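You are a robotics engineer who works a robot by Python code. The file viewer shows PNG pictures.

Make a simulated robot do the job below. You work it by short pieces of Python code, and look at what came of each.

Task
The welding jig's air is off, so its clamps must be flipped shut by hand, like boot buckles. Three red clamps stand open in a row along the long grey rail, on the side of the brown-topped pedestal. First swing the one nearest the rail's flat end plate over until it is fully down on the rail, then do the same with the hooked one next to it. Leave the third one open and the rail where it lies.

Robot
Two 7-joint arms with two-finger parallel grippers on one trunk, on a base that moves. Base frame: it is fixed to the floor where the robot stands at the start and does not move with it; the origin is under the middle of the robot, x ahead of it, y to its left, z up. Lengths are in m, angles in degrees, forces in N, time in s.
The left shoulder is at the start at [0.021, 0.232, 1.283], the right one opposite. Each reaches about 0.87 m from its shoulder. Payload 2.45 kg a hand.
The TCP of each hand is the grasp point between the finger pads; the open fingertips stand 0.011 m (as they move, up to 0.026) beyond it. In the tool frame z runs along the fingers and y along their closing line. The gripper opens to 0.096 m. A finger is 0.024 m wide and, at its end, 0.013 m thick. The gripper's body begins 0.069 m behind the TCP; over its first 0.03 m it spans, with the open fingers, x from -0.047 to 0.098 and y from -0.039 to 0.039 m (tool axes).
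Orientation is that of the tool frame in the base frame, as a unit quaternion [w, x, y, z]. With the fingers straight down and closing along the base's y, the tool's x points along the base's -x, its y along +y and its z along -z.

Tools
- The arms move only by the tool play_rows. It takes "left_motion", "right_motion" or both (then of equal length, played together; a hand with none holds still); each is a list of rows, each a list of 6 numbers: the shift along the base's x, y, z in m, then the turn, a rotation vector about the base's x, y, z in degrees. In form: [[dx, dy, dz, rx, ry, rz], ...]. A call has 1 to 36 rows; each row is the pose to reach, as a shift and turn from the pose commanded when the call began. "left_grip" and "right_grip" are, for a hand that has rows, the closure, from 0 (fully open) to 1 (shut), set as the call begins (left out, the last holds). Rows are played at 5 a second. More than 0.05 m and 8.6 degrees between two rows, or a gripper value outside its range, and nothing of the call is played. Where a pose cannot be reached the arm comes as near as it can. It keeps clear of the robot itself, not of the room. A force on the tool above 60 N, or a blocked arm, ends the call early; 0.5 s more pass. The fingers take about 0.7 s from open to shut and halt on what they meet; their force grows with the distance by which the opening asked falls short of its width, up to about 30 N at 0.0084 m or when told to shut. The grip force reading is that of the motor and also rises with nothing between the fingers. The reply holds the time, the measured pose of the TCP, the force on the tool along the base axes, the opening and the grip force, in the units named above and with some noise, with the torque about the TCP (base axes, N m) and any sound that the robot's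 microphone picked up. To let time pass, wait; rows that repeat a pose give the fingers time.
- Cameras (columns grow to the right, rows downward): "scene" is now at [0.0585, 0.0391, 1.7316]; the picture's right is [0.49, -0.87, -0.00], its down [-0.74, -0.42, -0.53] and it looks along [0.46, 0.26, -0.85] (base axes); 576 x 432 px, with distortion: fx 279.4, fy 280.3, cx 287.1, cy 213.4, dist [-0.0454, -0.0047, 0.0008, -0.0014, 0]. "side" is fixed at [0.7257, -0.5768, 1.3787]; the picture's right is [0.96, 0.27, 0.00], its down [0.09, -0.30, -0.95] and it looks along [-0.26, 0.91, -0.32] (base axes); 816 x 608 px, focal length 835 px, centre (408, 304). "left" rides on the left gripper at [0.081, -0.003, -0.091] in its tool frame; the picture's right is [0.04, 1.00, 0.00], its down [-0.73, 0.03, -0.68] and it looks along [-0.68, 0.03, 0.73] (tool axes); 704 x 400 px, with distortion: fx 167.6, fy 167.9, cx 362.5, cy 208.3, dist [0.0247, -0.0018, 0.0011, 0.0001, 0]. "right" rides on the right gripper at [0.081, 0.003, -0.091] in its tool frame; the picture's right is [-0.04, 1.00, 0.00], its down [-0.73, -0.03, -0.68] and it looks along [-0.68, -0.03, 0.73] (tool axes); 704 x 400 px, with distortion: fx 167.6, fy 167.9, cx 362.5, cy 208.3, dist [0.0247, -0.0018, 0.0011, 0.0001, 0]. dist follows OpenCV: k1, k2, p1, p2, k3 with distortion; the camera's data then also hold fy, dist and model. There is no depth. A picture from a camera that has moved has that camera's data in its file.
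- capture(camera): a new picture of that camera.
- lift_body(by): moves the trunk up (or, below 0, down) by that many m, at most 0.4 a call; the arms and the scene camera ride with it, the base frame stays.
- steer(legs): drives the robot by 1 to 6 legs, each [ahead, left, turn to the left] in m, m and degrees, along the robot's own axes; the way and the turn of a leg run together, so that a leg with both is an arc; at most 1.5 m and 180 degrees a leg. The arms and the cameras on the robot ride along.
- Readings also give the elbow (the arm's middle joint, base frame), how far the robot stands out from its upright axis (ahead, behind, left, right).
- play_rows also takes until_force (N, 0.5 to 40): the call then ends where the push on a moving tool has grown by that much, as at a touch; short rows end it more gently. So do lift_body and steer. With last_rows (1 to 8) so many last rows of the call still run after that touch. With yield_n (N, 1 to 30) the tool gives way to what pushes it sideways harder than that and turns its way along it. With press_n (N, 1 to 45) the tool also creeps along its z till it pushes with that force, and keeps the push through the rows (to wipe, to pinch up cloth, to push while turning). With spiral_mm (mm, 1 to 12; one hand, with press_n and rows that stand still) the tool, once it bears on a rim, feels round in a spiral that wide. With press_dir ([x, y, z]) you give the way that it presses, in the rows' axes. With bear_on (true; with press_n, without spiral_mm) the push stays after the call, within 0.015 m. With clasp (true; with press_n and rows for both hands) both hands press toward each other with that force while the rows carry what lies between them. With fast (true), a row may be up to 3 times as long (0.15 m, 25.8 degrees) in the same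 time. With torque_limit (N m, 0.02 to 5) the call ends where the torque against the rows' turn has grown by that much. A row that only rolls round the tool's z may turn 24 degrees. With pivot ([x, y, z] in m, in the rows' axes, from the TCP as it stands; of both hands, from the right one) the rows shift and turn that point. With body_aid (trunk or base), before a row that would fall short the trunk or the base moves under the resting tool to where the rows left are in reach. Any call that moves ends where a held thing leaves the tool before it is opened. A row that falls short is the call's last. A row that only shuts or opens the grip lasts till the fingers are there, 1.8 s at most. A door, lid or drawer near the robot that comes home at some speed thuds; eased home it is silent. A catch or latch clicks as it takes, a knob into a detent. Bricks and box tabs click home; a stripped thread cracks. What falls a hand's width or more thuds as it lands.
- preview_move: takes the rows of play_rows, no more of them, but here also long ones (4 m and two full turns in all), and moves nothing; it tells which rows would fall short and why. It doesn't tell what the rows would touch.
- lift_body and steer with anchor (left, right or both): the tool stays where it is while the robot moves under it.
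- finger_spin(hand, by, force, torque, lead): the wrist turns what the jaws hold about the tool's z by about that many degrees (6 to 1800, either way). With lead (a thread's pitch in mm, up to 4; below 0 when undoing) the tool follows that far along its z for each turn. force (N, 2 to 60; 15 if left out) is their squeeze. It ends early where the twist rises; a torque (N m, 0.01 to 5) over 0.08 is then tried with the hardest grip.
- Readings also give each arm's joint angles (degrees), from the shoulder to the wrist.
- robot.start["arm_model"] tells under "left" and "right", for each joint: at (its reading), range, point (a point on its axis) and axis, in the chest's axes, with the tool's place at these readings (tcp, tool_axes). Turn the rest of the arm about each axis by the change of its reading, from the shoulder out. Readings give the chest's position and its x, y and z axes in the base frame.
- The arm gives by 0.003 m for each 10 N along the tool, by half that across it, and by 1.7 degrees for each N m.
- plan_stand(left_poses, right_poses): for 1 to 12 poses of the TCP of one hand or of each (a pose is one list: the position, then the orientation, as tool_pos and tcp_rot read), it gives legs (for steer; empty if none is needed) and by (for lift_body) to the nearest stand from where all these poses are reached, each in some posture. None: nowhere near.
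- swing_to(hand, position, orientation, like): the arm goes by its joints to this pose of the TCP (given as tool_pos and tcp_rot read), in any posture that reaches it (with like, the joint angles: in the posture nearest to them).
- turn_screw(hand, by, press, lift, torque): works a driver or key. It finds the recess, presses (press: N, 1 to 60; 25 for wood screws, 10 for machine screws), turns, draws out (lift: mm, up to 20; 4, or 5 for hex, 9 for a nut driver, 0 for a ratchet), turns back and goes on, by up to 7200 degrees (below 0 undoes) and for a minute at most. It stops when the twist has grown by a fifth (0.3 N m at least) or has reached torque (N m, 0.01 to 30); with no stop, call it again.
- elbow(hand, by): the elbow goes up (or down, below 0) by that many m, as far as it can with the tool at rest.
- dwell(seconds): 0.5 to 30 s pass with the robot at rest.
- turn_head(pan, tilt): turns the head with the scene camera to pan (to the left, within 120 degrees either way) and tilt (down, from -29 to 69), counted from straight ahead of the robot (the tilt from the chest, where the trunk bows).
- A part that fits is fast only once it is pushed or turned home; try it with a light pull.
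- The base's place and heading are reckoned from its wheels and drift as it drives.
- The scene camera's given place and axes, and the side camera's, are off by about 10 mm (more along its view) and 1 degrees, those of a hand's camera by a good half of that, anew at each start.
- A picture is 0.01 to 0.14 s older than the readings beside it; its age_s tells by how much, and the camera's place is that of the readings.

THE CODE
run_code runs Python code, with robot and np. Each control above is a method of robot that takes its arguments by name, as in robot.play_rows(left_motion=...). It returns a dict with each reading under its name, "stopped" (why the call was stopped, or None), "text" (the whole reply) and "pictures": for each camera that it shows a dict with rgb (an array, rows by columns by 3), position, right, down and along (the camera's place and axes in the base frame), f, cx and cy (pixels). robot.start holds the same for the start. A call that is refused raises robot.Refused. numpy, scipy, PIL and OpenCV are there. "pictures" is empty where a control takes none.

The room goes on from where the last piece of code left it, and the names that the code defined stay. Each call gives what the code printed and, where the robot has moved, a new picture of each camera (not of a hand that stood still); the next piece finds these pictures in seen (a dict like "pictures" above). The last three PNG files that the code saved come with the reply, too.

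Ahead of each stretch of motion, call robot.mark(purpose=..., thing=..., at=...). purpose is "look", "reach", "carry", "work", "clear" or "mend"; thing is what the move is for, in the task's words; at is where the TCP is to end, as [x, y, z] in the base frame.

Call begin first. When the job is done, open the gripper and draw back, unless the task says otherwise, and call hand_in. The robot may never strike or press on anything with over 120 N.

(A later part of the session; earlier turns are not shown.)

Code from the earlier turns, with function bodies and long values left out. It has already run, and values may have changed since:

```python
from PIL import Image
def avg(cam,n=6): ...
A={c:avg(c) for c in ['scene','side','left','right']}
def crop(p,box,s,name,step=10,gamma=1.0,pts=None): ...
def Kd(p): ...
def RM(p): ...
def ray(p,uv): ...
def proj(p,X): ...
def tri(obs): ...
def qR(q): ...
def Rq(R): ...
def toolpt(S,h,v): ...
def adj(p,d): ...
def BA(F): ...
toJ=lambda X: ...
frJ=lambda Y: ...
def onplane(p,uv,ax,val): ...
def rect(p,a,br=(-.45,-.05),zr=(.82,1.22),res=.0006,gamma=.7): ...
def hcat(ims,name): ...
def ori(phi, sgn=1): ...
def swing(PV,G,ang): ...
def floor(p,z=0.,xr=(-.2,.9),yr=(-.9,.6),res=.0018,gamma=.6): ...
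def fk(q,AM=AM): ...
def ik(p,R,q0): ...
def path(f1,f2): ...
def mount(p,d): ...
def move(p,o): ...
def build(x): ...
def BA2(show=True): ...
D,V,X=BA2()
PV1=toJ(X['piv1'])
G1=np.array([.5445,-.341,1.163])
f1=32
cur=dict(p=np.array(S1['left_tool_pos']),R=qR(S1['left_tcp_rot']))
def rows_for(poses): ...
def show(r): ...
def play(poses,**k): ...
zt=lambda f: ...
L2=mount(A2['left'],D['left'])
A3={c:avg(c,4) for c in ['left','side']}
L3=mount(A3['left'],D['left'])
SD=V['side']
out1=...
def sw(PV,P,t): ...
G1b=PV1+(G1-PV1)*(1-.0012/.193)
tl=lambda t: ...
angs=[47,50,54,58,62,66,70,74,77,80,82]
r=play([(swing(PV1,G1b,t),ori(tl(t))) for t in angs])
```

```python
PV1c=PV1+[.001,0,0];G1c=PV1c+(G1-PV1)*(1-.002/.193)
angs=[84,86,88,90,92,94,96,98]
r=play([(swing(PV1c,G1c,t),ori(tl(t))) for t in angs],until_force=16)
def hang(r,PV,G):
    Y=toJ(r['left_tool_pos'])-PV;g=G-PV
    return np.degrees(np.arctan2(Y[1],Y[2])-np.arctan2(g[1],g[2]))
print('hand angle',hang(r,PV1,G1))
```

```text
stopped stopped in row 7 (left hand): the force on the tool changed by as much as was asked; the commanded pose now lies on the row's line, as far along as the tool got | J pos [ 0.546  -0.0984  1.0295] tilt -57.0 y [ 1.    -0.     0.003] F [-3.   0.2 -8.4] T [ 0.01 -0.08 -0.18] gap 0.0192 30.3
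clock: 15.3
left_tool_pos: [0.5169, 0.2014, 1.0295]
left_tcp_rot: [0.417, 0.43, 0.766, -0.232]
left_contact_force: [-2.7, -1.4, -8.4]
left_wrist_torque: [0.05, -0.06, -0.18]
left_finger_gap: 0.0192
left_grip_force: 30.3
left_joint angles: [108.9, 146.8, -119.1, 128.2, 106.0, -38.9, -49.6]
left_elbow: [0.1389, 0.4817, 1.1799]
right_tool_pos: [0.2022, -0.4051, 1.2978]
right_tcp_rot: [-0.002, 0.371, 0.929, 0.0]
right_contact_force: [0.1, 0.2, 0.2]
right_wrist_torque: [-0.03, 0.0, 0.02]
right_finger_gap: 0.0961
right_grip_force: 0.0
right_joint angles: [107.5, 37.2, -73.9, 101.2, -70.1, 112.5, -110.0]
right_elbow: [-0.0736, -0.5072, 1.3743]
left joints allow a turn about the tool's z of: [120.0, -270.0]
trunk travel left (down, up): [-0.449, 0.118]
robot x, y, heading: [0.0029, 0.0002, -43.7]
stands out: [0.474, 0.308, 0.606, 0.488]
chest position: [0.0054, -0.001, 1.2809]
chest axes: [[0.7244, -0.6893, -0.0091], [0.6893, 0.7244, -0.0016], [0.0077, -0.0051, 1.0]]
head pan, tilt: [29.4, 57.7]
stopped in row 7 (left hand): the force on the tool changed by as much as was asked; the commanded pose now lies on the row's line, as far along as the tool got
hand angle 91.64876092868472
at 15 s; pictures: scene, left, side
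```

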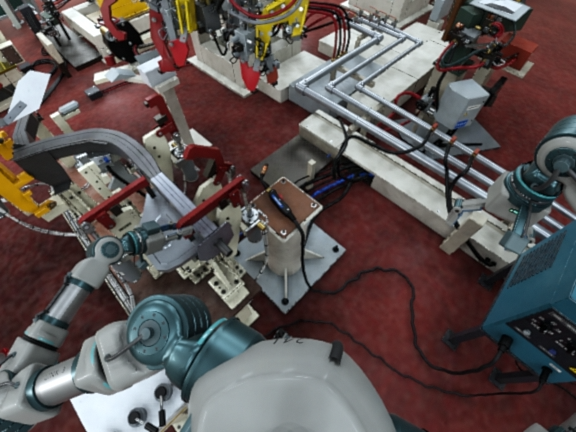

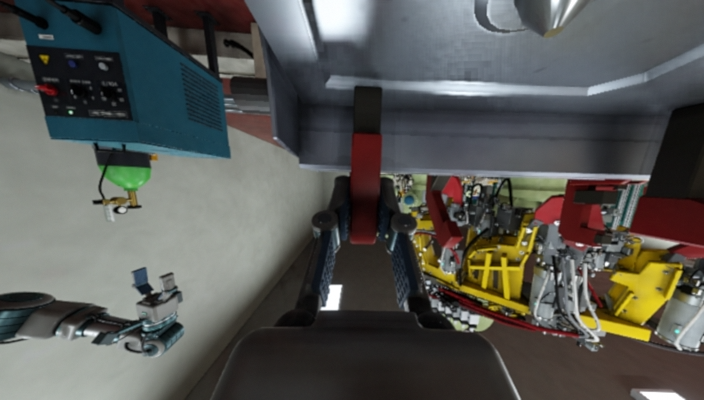

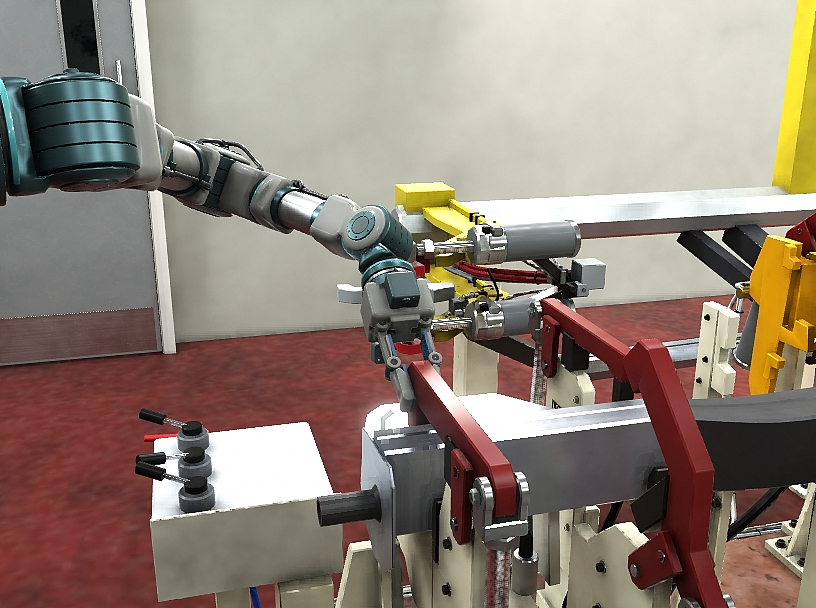

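```python
S4=r
A4={c:avg(c,5) for c in ['left','side','scene']}
L4=mount(A4['left'],D['left'])
for t in (82,84,86,88,90): print(t,np.round(proj(L4,sw(PV1,out1,t))[[0,1,2,8]],1).tolist(),np.round(proj(SD,sw(PV1,out1,t))[[1,2,7,10]],1).tolist())
crop(A4['side'],(360,330,580,608),5,'c1.png',gamma=.8,pts=proj(SD,sw(PV1,out1,86)))
crop(A4['left'],(280,40,460,260),5,'c2.png',gamma=.5,pts=proj(L4,sw(PV1,out1,86)))
crop(A4['scene'],(140,160,270,270),8,'c3.png',gamma=.6)
```

```text
82 [[348.4, 163.7], [347.6, 253.2], [348.4, 257.8], [351.4, 112.5]] [[406.8, 351.1], [410.2, 346.6], [428.2, 345.0], [456.0, 471.1]]
84 [[348.5, 152.4], [347.5, 246.5], [348.3, 252.4], [351.6, 99.5]] [[406.0, 356.0], [409.2, 351.1], [427.1, 349.4], [455.3, 470.0]]
86 [[348.7, 140.6], [347.5, 239.0], [348.2, 246.6], [351.9, 86.5]] [[405.2, 361.1], [408.3, 355.8], [426.2, 354.1], [454.6, 468.9]]
88 [[348.8, 128.6], [347.4, 230.9], [348.1, 240.1], [352.2, 73.6]] [[404.5, 366.2], [407.5, 360.5], [425.3, 358.8], [453.8, 467.9]]
90 [[349.0, 116.3], [347.4, 222.1], [348.0, 233.0], [352.5, 60.8]] [[403.9, 371.4], [406.8, 365.4], [424.4, 363.6], [453.1, 466.9]]
at 15 s; pictures: c1.png, c2.png, c3.png
```

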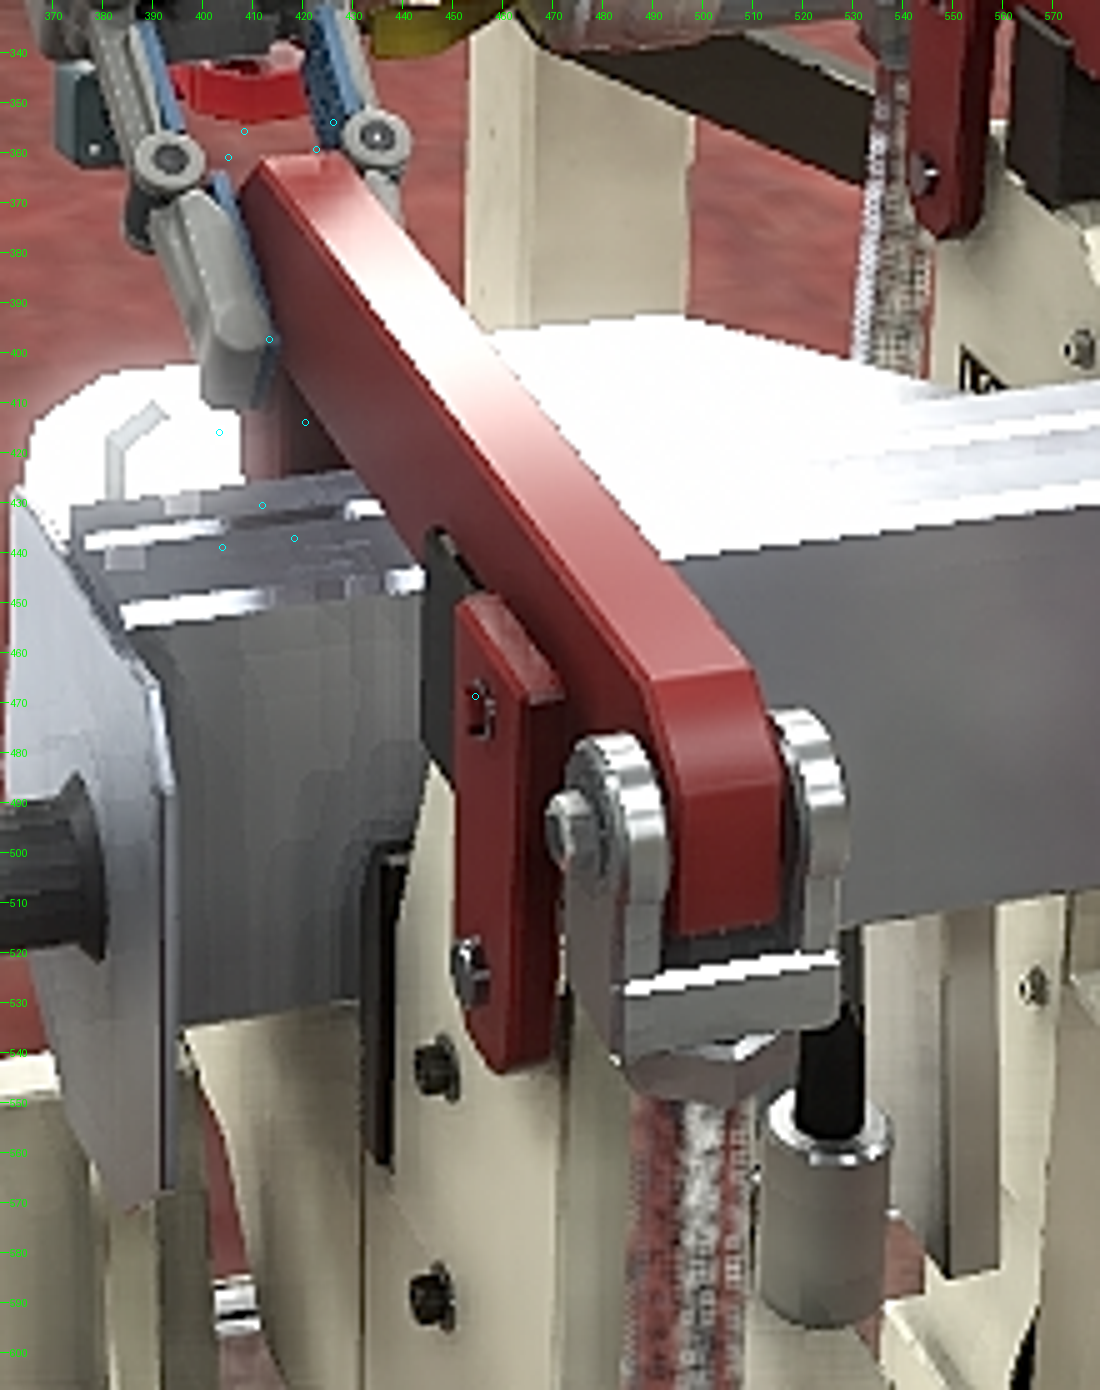

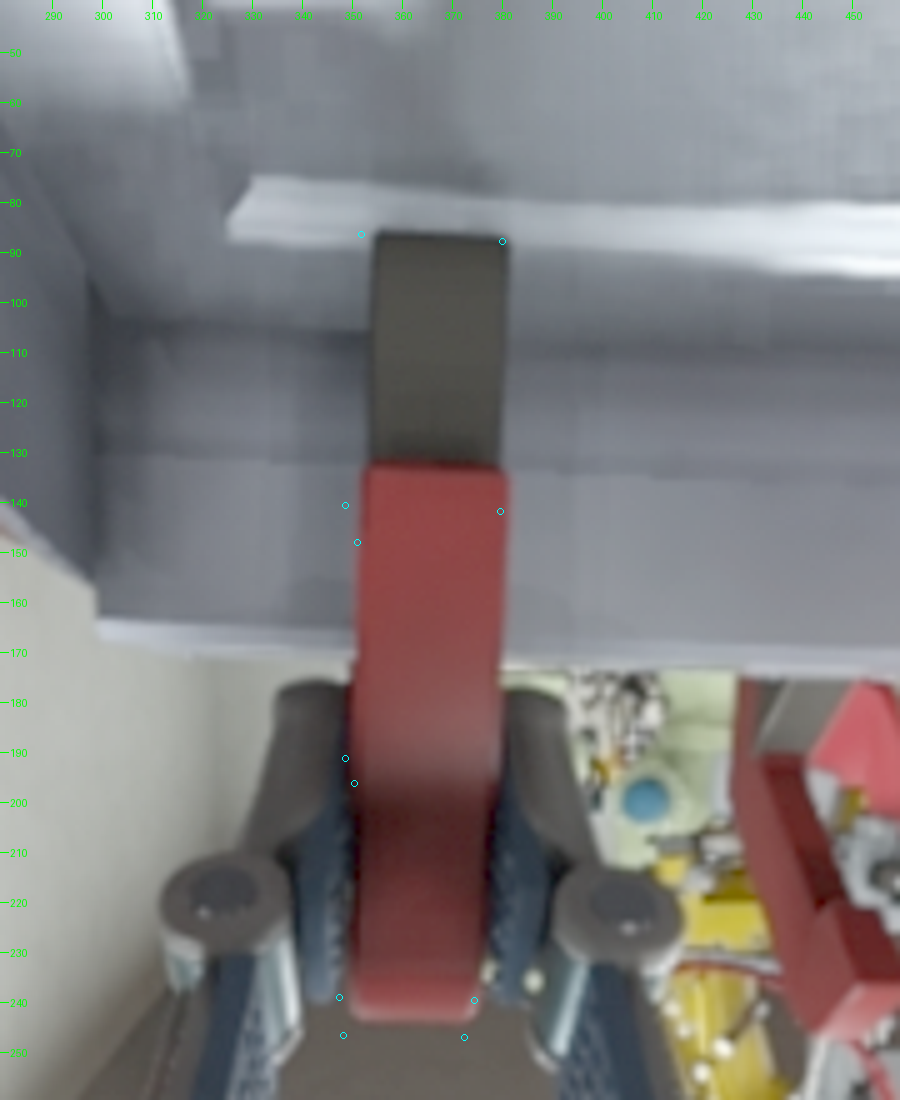

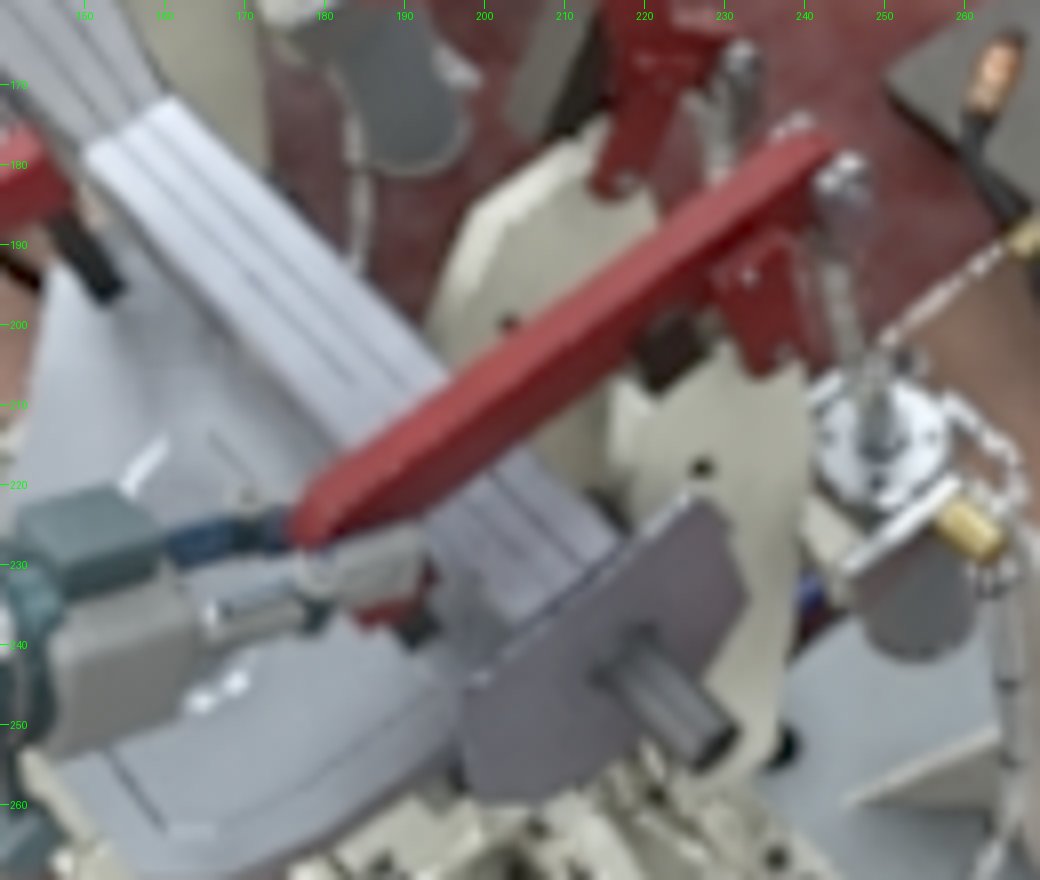

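```python
crop(A['side'],(430,430,490,520),10,'a.png',gamma=.7);crop(A4['side'],(430,430,490,520),10,'b.png',gamma=.7)
hcat([Image.open('a.png'),Image.open('b.png')],'c1.png')
hcat([rect(SD,.5355,br=(-.36,-.06),zr=(.9,1.08),res=.0004),rect({**SD,'rgb':A4['side']['rgb']},.5355,br=(-.36,-.06),zr=(.9,1.08),res=.0004)],'c2.png')
Sc4=mount(A4['scene'],D['scene'])
hcat([rect(Sc4,.5355,br=(-.36,-.06),zr=(.9,1.08),res=.0004)],'c3.png')
print('pad bottom edge on z=.951',onplane(L4,(367,86),2,.951),'on b=-.088',onplane(L4,(367,86),1,-.088))
print('emboss corner',toJ(tri([(L4,(330,75)),(V['left'],(332,130)),(V['right'],(508.5,124.5))])[0]),toJ(tri([(L4,(325,87)),(V['left'],(331,130.5)),(V['right'],(508.5,124.5))])[0]))
```

```text
pad bottom edge on z=.951 [ 0.54596358 -0.09940217  0.951     ] on b=-.088 [ 0.54560046 -0.088       0.9565966 ]
emboss corner [ 0.52226323 -0.10054585  0.94552718] [ 0.51959987 -0.10213848  0.95083176]
at 15 s; pictures: c1.png, c2.png, c3.png
```

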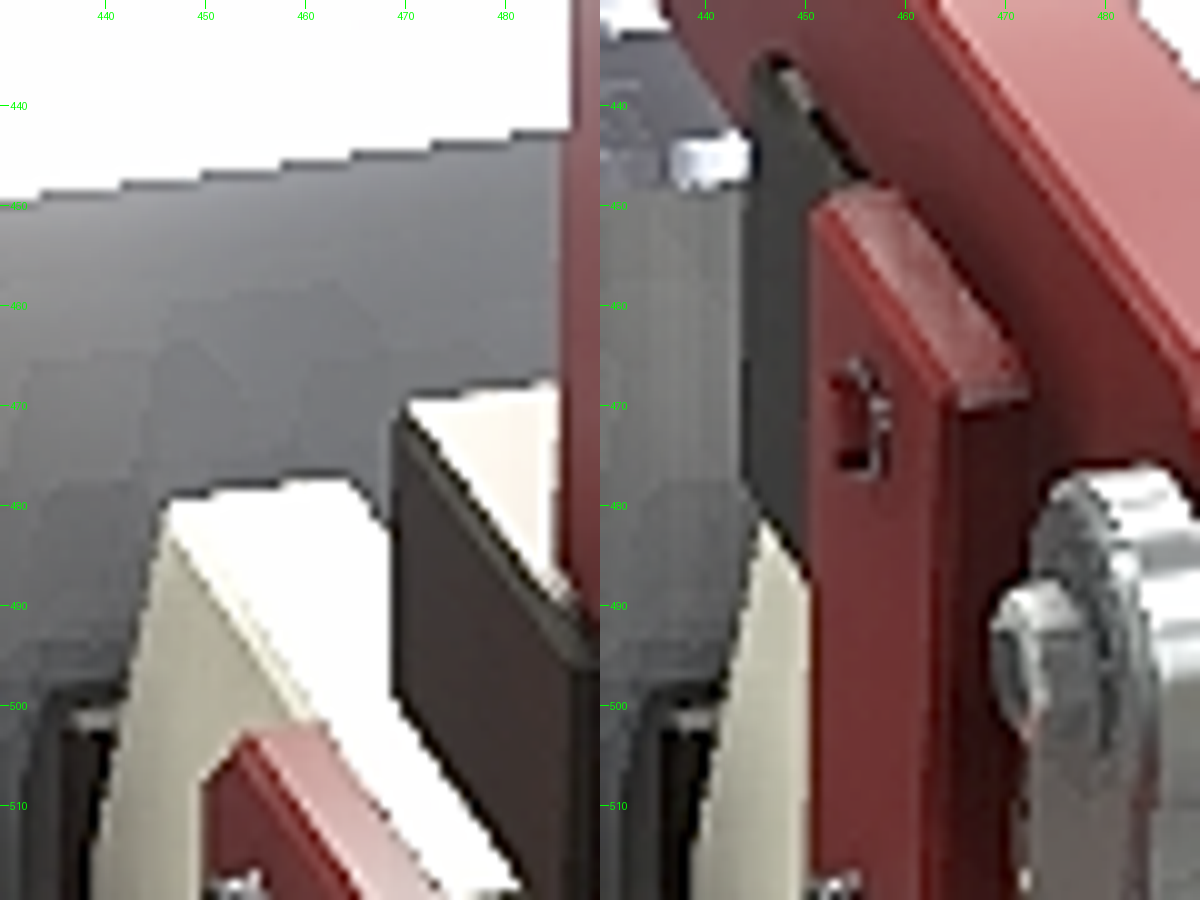

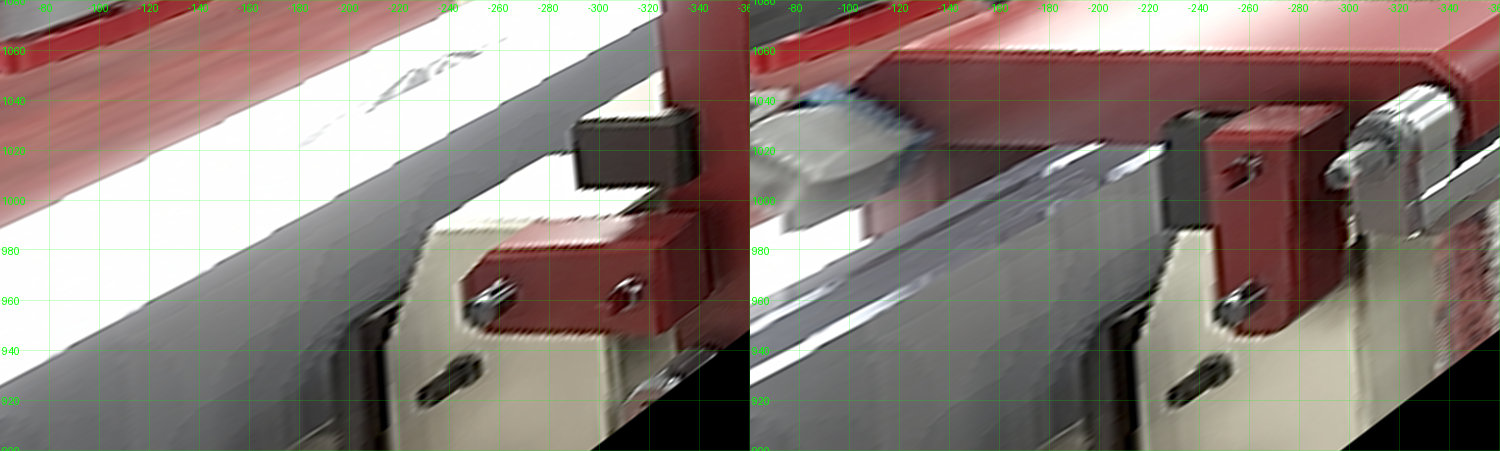

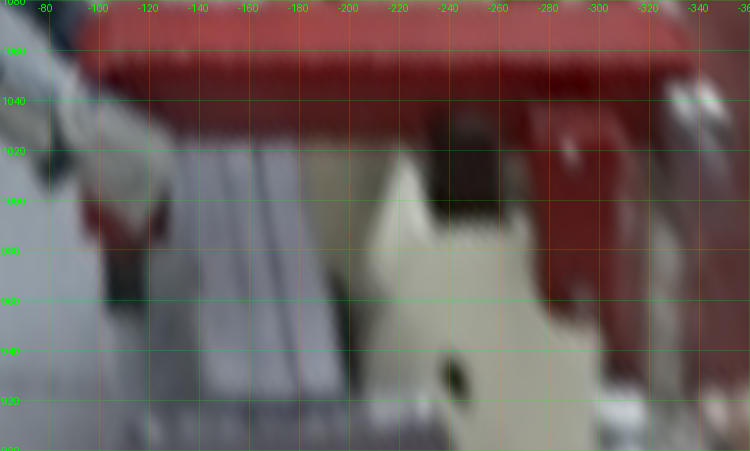

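```python
for n,uv in dict(slopetop=(647.5,349),top=(639.5,340),elbow=(694.5,471.5),tip=(623.5,359),tip2=(633,392),notch=(639.5,381)).items(): print(n,np.round(onplane(SD,uv,0,.696),4))
print('L2 edges',onplane(L2,(494,109),2,1.1255),onplane(L2,(512.5,108.5),2,1.1255),onplane(L2,(447,189),2,1.047),onplane(L2,(459.5,189.5),2,1.047))
PV2=toJ(X['piv2']);PV2[0]=.7055
f2=22
E=np.array([.7055,-.298,1.108])
xt=lambda f: toJ(ori(f).apply([1,0,0]))
G2=E-.026*zt(f2)-.009*xt(f2);print('G2',G2,'closed',swing(PV2,G2,43),swing(PV2,E,43))
# commanded pose after the stop lies on the row's line; take it as measured
from scipy.interpolate import CubicSpline
def spl(W,N,ease=.5):
    W=np.array(W,float);d=np.r_[0,np.cumsum(np.sqrt(np.linalg.norm(np.diff(W[:,:3],axis=0),axis=1)**2+(np.diff(W[:,3])*.003)**2))];cs=CubicSpline(d/d[-1],W,bc_type='natural')
    s=np.arange(1,N+1)/N;s=(1-ease)*s+ease*(3*s*s-2*s**3)
    return [(w[:3],ori(w[3])) for w in cs(s)],cs(s)
Yc=toJ(cur['p'])
up=[(Yc+[0,.006,.018],ori(-55)),(Yc+[0,.008,.042],ori(-50)),(Yc+[.002,.002,.066],ori(-44))]
pre2=swing(PV2,G2,-9)+[0,0,.004]
W=[list(up[-1][0])+[-44],[.585,-.14,1.155,-27],[.66,-.245,1.19,0],[.698,-.32,1.175,19],list(pre2)+[f2+2]]
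tr,Wd=spl(W,12,.3);print(np.round(Wd,3))
sweep=[(swing(PV2,G2,t),ori(f2-t*.8)) for t in range(-4,53,4)]
print(robot.preview_move(left_motion=rows_for(up+tr+sweep))['text'])
```

```text
slopetop [ 0.696  -0.2828  1.1206]
top [ 0.696  -0.2693  1.1238]
elbow [ 0.696  -0.3656  1.0483]
tip [ 0.696  -0.2469  1.0972]
tip2 [ 0.696  -0.2676  1.0739]
notch [ 0.696  -0.2759  1.088 ]
L2 edges [ 0.69302401 -0.26926358  1.1255    ] [ 0.71384627 -0.26817551  1.1255    ] [ 0.69380486 -0.36547846  1.047     ] [ 0.71540076 -0.36566536  1.047     ]
G2 [ 0.7055     -0.31608443  1.12873532] closed [ 0.7055     -0.17575743  1.07390771] [ 0.7055     -0.17667278  1.04640931]
[[  0.557  -0.107   1.113 -39.283]
 [  0.569  -0.121   1.133 -33.854]
 [  0.583  -0.137   1.152 -27.964]
 [  0.599  -0.157   1.168 -21.859]
 [  0.617  -0.182   1.178 -15.54 ]
 [  0.637  -0.209   1.185  -8.851]
 [  0.656  -0.239   1.189  -1.614]
 [  0.674  -0.269   1.192   6.16 ]
 [  0.688  -0.296   1.189  13.382]
 [  0.698  -0.319   1.176  18.799]
 [  0.703  -0.336   1.154  22.002]
 [  0.706  -0.348   1.13   24.   ]]
left hand would fall short: row 15 (row 15: the arm is stretched; short by 0.012 m and 1.0 degrees; another posture of the arm reaches the last pose; with body_aid the robot looks for a place from which the rows are in reach)
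at 15 s; pictures: scene, side
```

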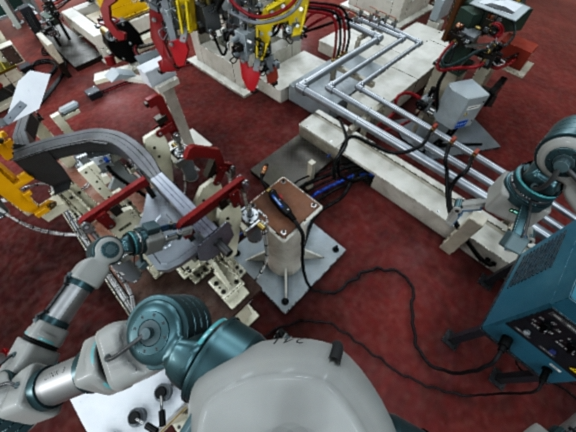

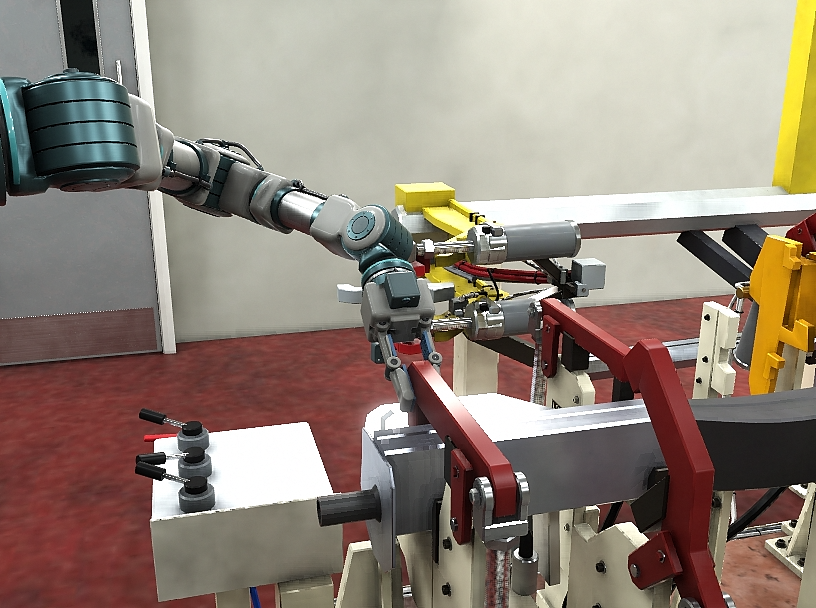

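```python
PV2[0]=.705;f2=10
E=np.array([.705,-.298,1.1073])
G2=E-.026*zt(f2)-.009*xt(f2)
pre2=swing(PV2,G2,-7)+[0,0,.003]
W=[list(up[-1][0])+[-44],[.585,-.14,1.15,-28],[.655,-.24,1.185,-5],[.697,-.31,1.172,8],list(pre2)+[f2]]
tr,Wd=spl(W,11,.3);print(np.round(Wd,3))
tl2=lambda t: f2-max(t,0)*.5
sweep=[(swing(PV2,G2,t),ori(tl2(t))) for t in range(-4,53,4)]
t=robot.preview_move(left_motion=rows_for(up+tr+sweep))['text'];print(t)
if 'every row' in t:
    robot.mark(purpose='clear',thing='red clamp nearest the end plate',at=[float(v) for v in frJ(up[-1][0])])
    r=robot.play_rows(left_motion=[[0,0,0,0,0,0]],left_grip=.55);print(r['stopped'],r['left_finger_gap'],r['left_contact_force'],toJ(r['left_tool_pos']))
    if r['left_finger_gap']>.035:
        cur['p']=np.array(r['left_tool_pos']);cur['R']=qR(r['left_tcp_rot'])
        r=play(up)
```

```text
[[  0.558  -0.108   1.113 -39.298]
 [  0.571  -0.122   1.132 -33.859]
 [  0.585  -0.14    1.15  -27.995]
 [  0.602  -0.162   1.165 -22.006]
 [  0.62   -0.188   1.175 -15.947]
 [  0.64   -0.217   1.182  -9.755]
 [  0.66   -0.248   1.186  -3.361]
 [  0.68   -0.278   1.186   2.722]
 [  0.694  -0.304   1.177   7.147]
 [  0.702  -0.323   1.157   9.23 ]
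 [  0.705  -0.337   1.133  10.   ]]
every row is in reach
None 0.0428 [-0.2, -0.3, -0.5] [ 0.54554578 -0.10056632  1.0306    ]
stopped None | J pos [ 0.5478 -0.0958  1.0989] tilt -44.1 y [ 1.    -0.001 -0.006] F [-0.5  0.4 -0.7] T [0.02 0.02 0.  ] gap 0.0428 0.0
clock: 17.8
left_tool_pos: [0.5171, 0.2045, 1.0989]
left_tcp_rot: [0.326, 0.452, 0.809, -0.186]
left_contact_force: [-0.6, 0.1, -0.7]
left_wrist_torque: [0.01, 0.03, 0.0]
left_finger_gap: 0.0428
left_grip_force: 0.0
left_joint angles: [86.1, 138.9, -95.8, 133.5, 108.0, -41.2, -31.2]
left_elbow: [0.1748, 0.4973, 1.2996]
right_tool_pos: [0.2018, -0.4056, 1.298]
right_tcp_rot: [-0.002, 0.371, 0.929, 0.0]
right_contact_force: [-0.5, -0.1, -0.4]
right_wrist_torque: [-0.04, 0.02, 0.01]
right_finger_gap: 0.0961
right_grip_force: 0.2
right_joint angles: [107.3, 37.4, -74.0, 101.5, -70.2, 112.3, -110.0]
right_elbow: [-0.072, -0.5052, 1.3752]
left joints allow a turn about the tool's z of: [140.0, -250.0]
trunk travel left (down, up): [-0.449, 0.118]
robot x, y, heading: [0.0029, 0.0001, -43.7]
stands out: [0.474, 0.308, 0.596, 0.489]
chest position: [0.0047, -0.0013, 1.2826]
chest axes: [[0.7244, -0.6893, -0.009], [0.6893, 0.7245, -0.0014], [0.0075, -0.0052, 1.0]]
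head pan, tilt: [29.4, 57.7]
at 18 s; pictures: scene, left, side
```

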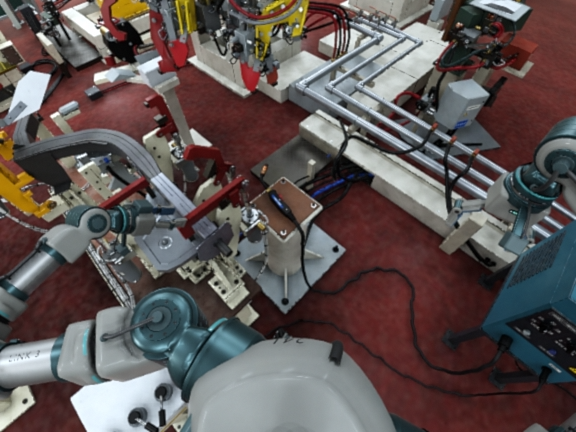

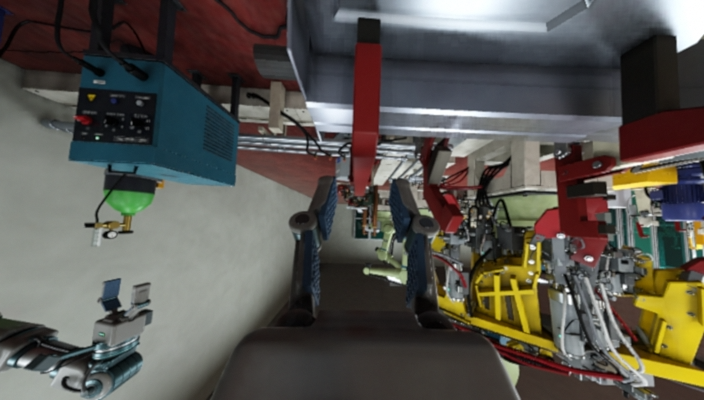

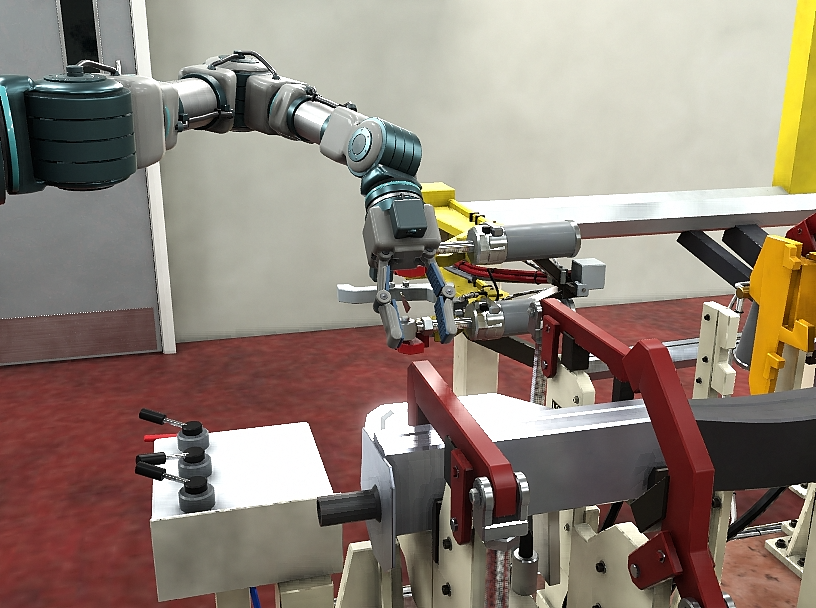

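```python
A5={c:avg(c,4) for c in ['left','side']};L5=mount(A5['left'],D['left'])
crop(A4['side'],(400,350,460,410),10,'a.png',gamma=.8);crop(A5['side'],(400,350,460,410),10,'b.png',gamma=.8)
hcat([Image.open('a.png'),Image.open('b.png')],'c1.png')
crop(A5['left'],(310,0,430,120),8,'c2.png',gamma=.6)
robot.mark(purpose='reach',thing='hooked red clamp',at=[float(v) for v in frJ(pre2)])
r=play(tr,left_grip=1.0)
```

```text
stopped None | J pos [ 0.705  -0.3332  1.1365] tilt 9.9 y [1.    0.004 0.002] F [ 0.1 -0.6 -0.5] T [-0.04 -0.01  0.  ] gap 0.0 19.5
clock: 21.8
left_tool_pos: [0.7752, 0.0843, 1.1365]
left_tcp_rot: [-0.075, 0.485, 0.87, 0.043]
left_contact_force: [0.4, -0.5, -0.5]
left_wrist_torque: [-0.03, -0.03, 0.0]
left_finger_gap: 0.0
left_grip_force: 19.5
left_joint angles: [86.6, 57.6, -69.1, 50.7, 72.7, -111.1, -24.5]
left_elbow: [0.517, 0.2084, 1.2859]
right_tool_pos: [0.2016, -0.4053, 1.2986]
right_tcp_rot: [-0.002, 0.371, 0.929, 0.0]
right_contact_force: [0.1, 0.6, -0.3]
right_wrist_torque: [0.01, 0.01, 0.02]
right_finger_gap: 0.0961
right_grip_force: 0.1
right_joint angles: [107.0, 37.8, -73.8, 102.4, -70.3, 112.1, -109.6]
right_elbow: [-0.0736, -0.5079, 1.3805]
left joints allow a turn about the tool's z of: [140.0, -200.0]
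trunk travel left (down, up): [-0.449, 0.118]
robot x, y, heading: [0.003, 0.0001, -43.7]
stands out: [0.587, 0.307, 0.632, 0.491]
chest position: [0.0063, -0.0025, 1.2859]
chest axes: [[0.7243, -0.6894, -0.0103], [0.6894, 0.7244, -0.0019], [0.0088, -0.0058, 0.9999]]
head pan, tilt: [29.4, 57.7]
at 22 s; pictures: scene, left, side, b.png, c1.png, c2.png
```

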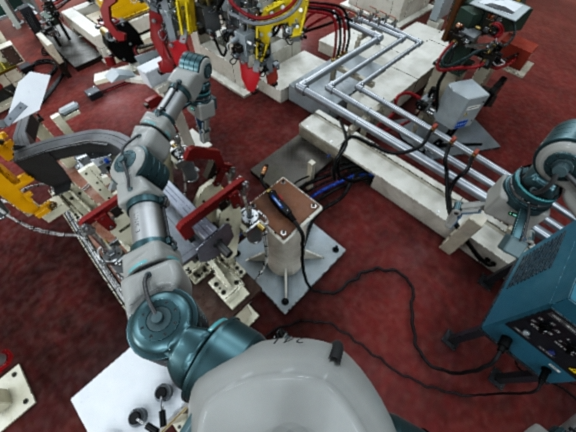

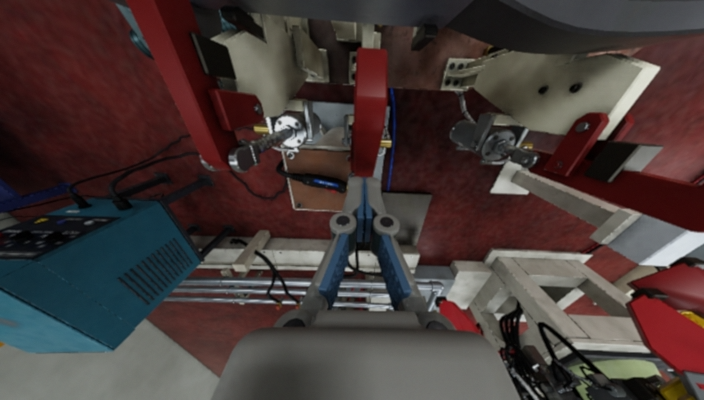

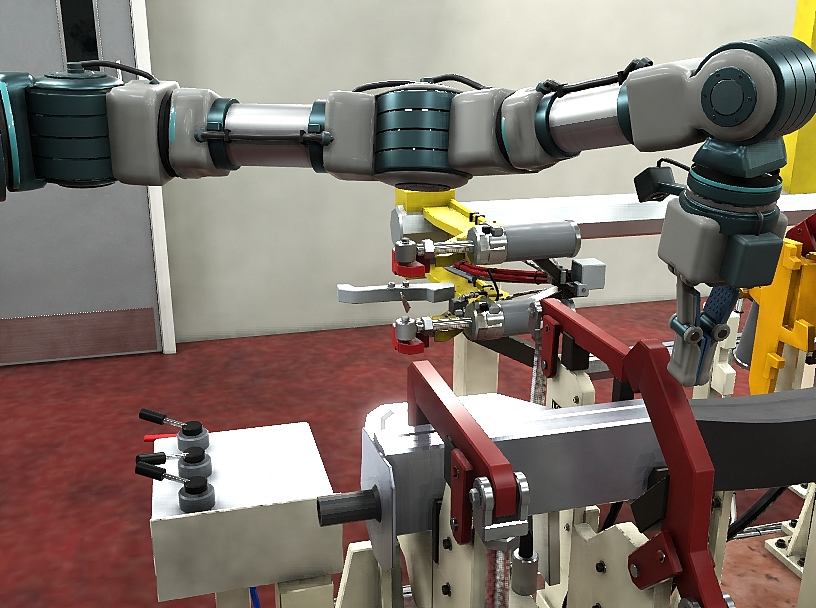

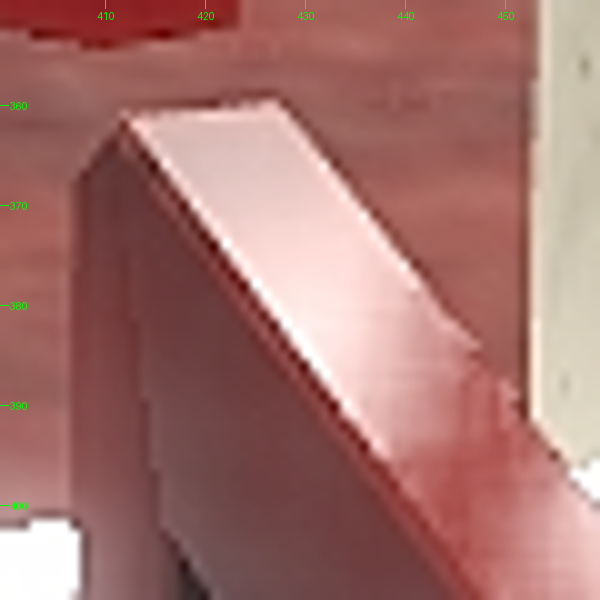

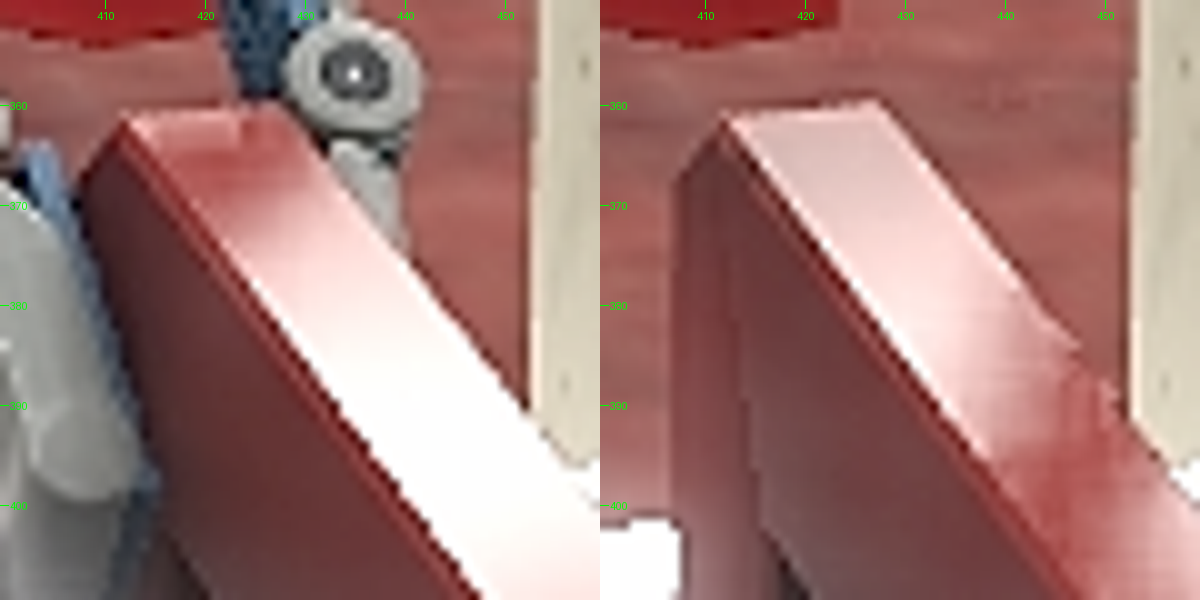

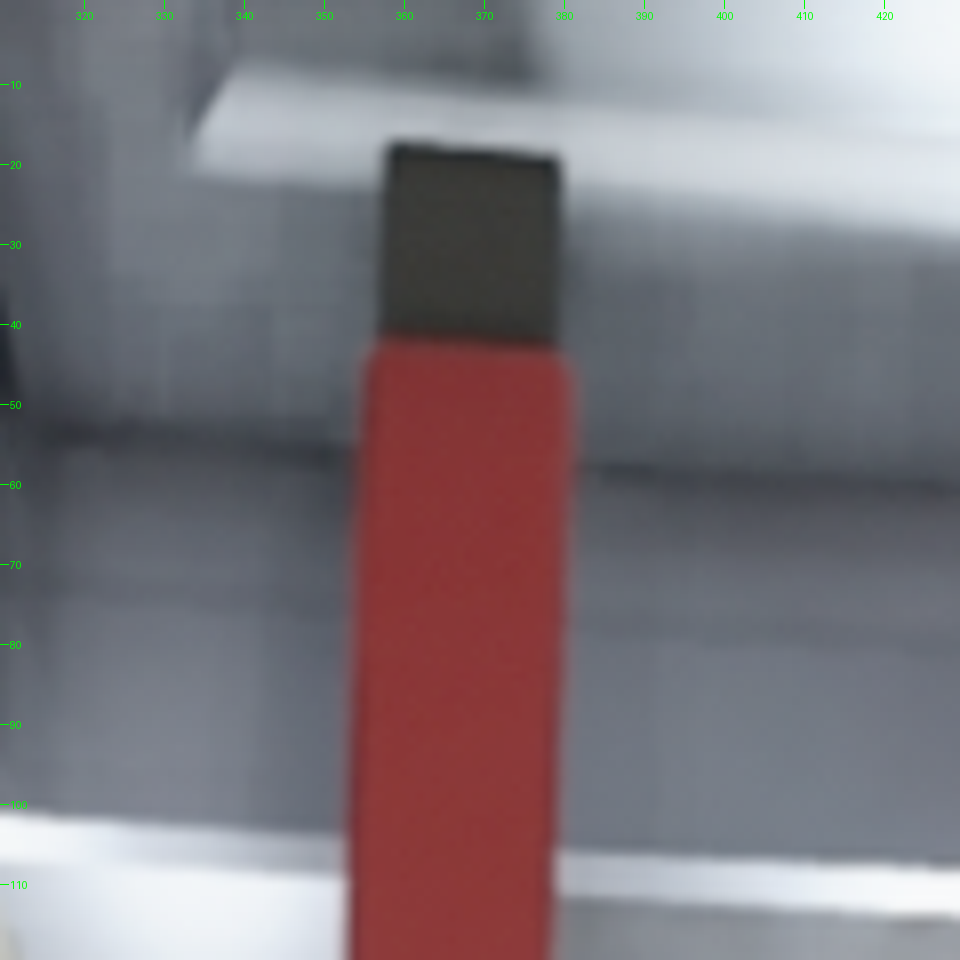

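```python
S6=r
A6={c:avg(c,3) for c in ['left']};L6=mount(A6['left'],D['left'])
print('top edges',onplane(L6,(357,97),2,1.1206),onplane(L6,(386.5,98),2,1.1206))
off=np.array([.0005,-.001,-.002])
robot.mark(purpose='work',thing='hooked red clamp',at=[float(v) for v in frJ(swing(PV2,G2,42))])
angs=[-5,-2.5,0,3,6.5,10,14,18,22,26,29.5,32.5,34]
r=play([(swing(PV2,G2,t)+off,ori(tl2(t))) for t in angs])
print('cmd',swing(PV2,G2,34)+off,'hand angle',hang(r,PV2,G2))
```

```text
top edges [ 0.69732036 -0.26712497  1.1206    ] [ 0.71425082 -0.26682534  1.1206    ]
stopped None | J pos [ 0.7036 -0.1975  1.0996] tilt -7.7 y [ 1.     0.003 -0.001] F [-0.5 -6.5  8.2] T [-0.12 -0.03  0.04] gap 0.0 24.2
clock: 24.6
left_tool_pos: [0.7031, 0.1992, 1.0996]
left_tcp_rot: [0.058, 0.486, 0.871, -0.033]
left_contact_force: [3.0, -5.8, 8.2]
left_wrist_torque: [-0.08, -0.09, 0.04]
left_finger_gap: 0.0
left_grip_force: 24.2
left_joint angles: [68.2, 94.3, -66.4, 88.8, 94.3, -84.0, -20.0]
left_elbow: [0.4174, 0.3993, 1.2983]
right_tool_pos: [0.2012, -0.4059, 1.2982]
right_tcp_rot: [-0.002, 0.371, 0.929, 0.0]
right_contact_force: [-0.2, -0.4, -0.1]
right_wrist_torque: [-0.01, 0.01, 0.01]
right_finger_gap: 0.0961
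right_grip_force: 0.0
right_joint angles: [107.0, 37.5, -73.9, 102.2, -70.3, 112.1, -109.6]
right_elbow: [-0.0719, -0.5073, 1.3765]
left joints allow a turn about the tool's z of: [150.0, -190.0]
trunk travel left (down, up): [-0.454, 0.113]
robot x, y, heading: [0.003, 0.0002, -43.7]
stands out: [0.474, 0.307, 0.678, 0.491]
chest position: [0.0053, -0.0036, 1.2853]
chest axes: [[0.7243, -0.6894, -0.0098], [0.6894, 0.7244, -0.0003], [0.0073, -0.0065, 1.0]]
head pan, tilt: [29.4, 57.7]
cmd [ 0.7055     -0.19669435  1.0914446 ] hand angle 32.639710435024085
at 25 s; pictures: scene, left, side
```

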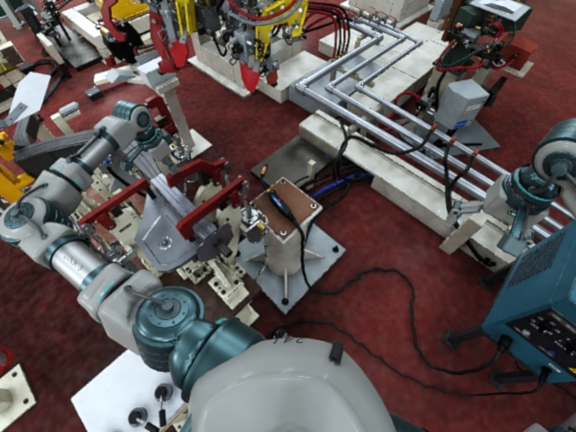

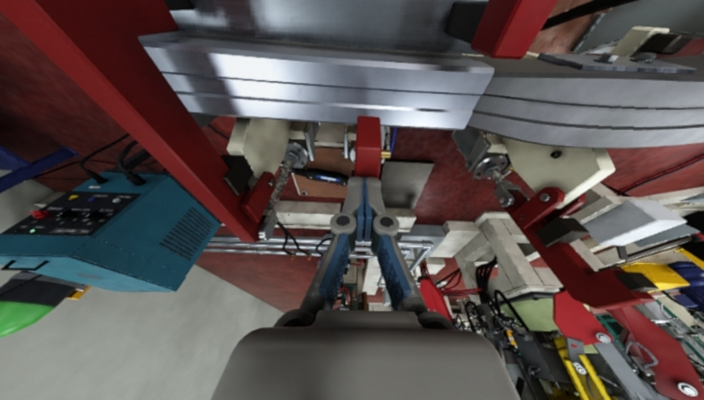

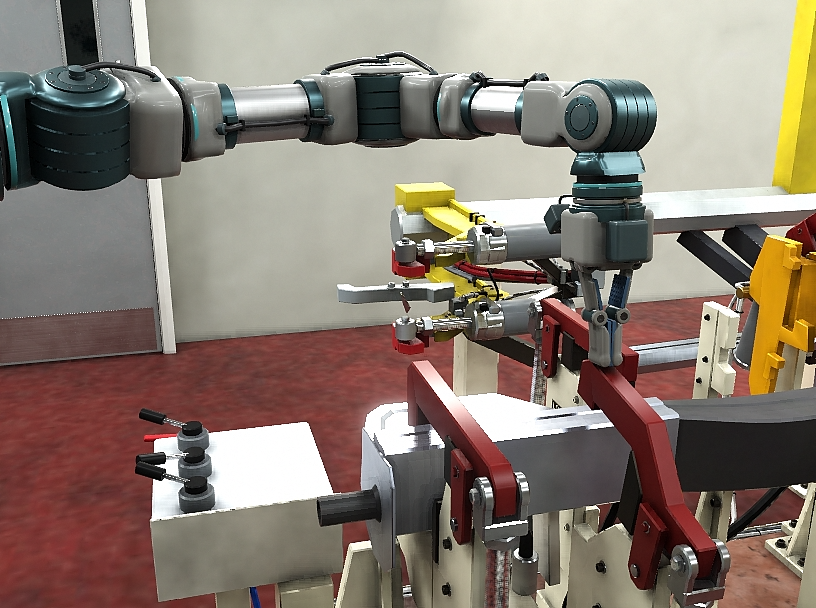

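```python
S7=r
A7={c:avg(c,3) for c in ['left','side']};L7=mount(A7['left'],D['left'])
out2=np.array([[.696,-.2828,1.1206],[.696,-.2693,1.1238],[.696,-.3656,1.0483],[.696,-.2469,1.0972],[.696,-.2676,1.0739],[.696,-.2759,1.088]])
for t in (26,28,30,32): print(t,np.round(proj(SD,sw(PV2,out2,t)),1).tolist(),np.round(proj(L7,sw(PV2,out2,t))[[0,1,3]],1).tolist())
print([np.round(swing(PV2,o,29),4) for o in out2]); print([np.round(swing(PV2,o,41),4) for o in out2])
print('finger edges',toJ(toolpt(S7,'left',[.011,0,.026])),toJ(toolpt(S7,'left',[-.011,0,.026])))
crop(A7['side'],(560,320,720,520),6,'c1.png',gamma=.7,pts=proj(SD,sw(PV2,out2,29)))
```

```text
26 [[597.2, 351.6], [590.3, 349.5], [654.4, 427.5], [583.6, 378.1], [596.5, 401.0], [598.5, 386.0]] [[353.5, 199.1], [353.8, 183.2], [355.3, 147.1]]
28 [[594.1, 353.5], [587.2, 351.9], [651.4, 425.5], [581.2, 381.0], [594.2, 402.9], [596.0, 387.8]] [[353.8, 190.0], [354.0, 173.0], [355.5, 138.8]]
30 [[591.0, 355.6], [584.3, 354.5], [648.4, 423.8], [578.9, 384.0], [592.1, 405.1], [593.5, 389.8]] [[354.0, 180.8], [354.3, 162.6], [355.8, 130.7]]
32 [[588.1, 358.0], [581.5, 357.3], [645.5, 422.2], [576.7, 387.1], [590.0, 407.4], [591.1, 392.0]] [[354.3, 171.2], [354.6, 152.1], [356.0, 122.7]]
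[array([ 0.696 , -0.1912,  1.08  ]), array([ 0.696 , -0.1778,  1.0762]), array([ 0.696 , -0.2987,  1.0569]), array([ 0.696 , -0.1711,  1.0421]), array([ 0.696 , -0.2005,  1.0318]), array([ 0.696 , -0.201 ,  1.0481])]
[array([ 0.696 , -0.1613,  1.0507]), array([ 0.696 , -0.149 ,  1.0443]), array([ 0.696 , -0.2712,  1.0505]), array([ 0.696 , -0.1496,  1.0095]), array([ 0.696 , -0.1805,  1.0055]), array([ 0.696 , -0.1775,  1.0216])]
finger edges [ 0.70352011 -0.19008435  1.07236645] [ 0.70358977 -0.21188818  1.07529699]
at 25 s; pictures: c1.png
```

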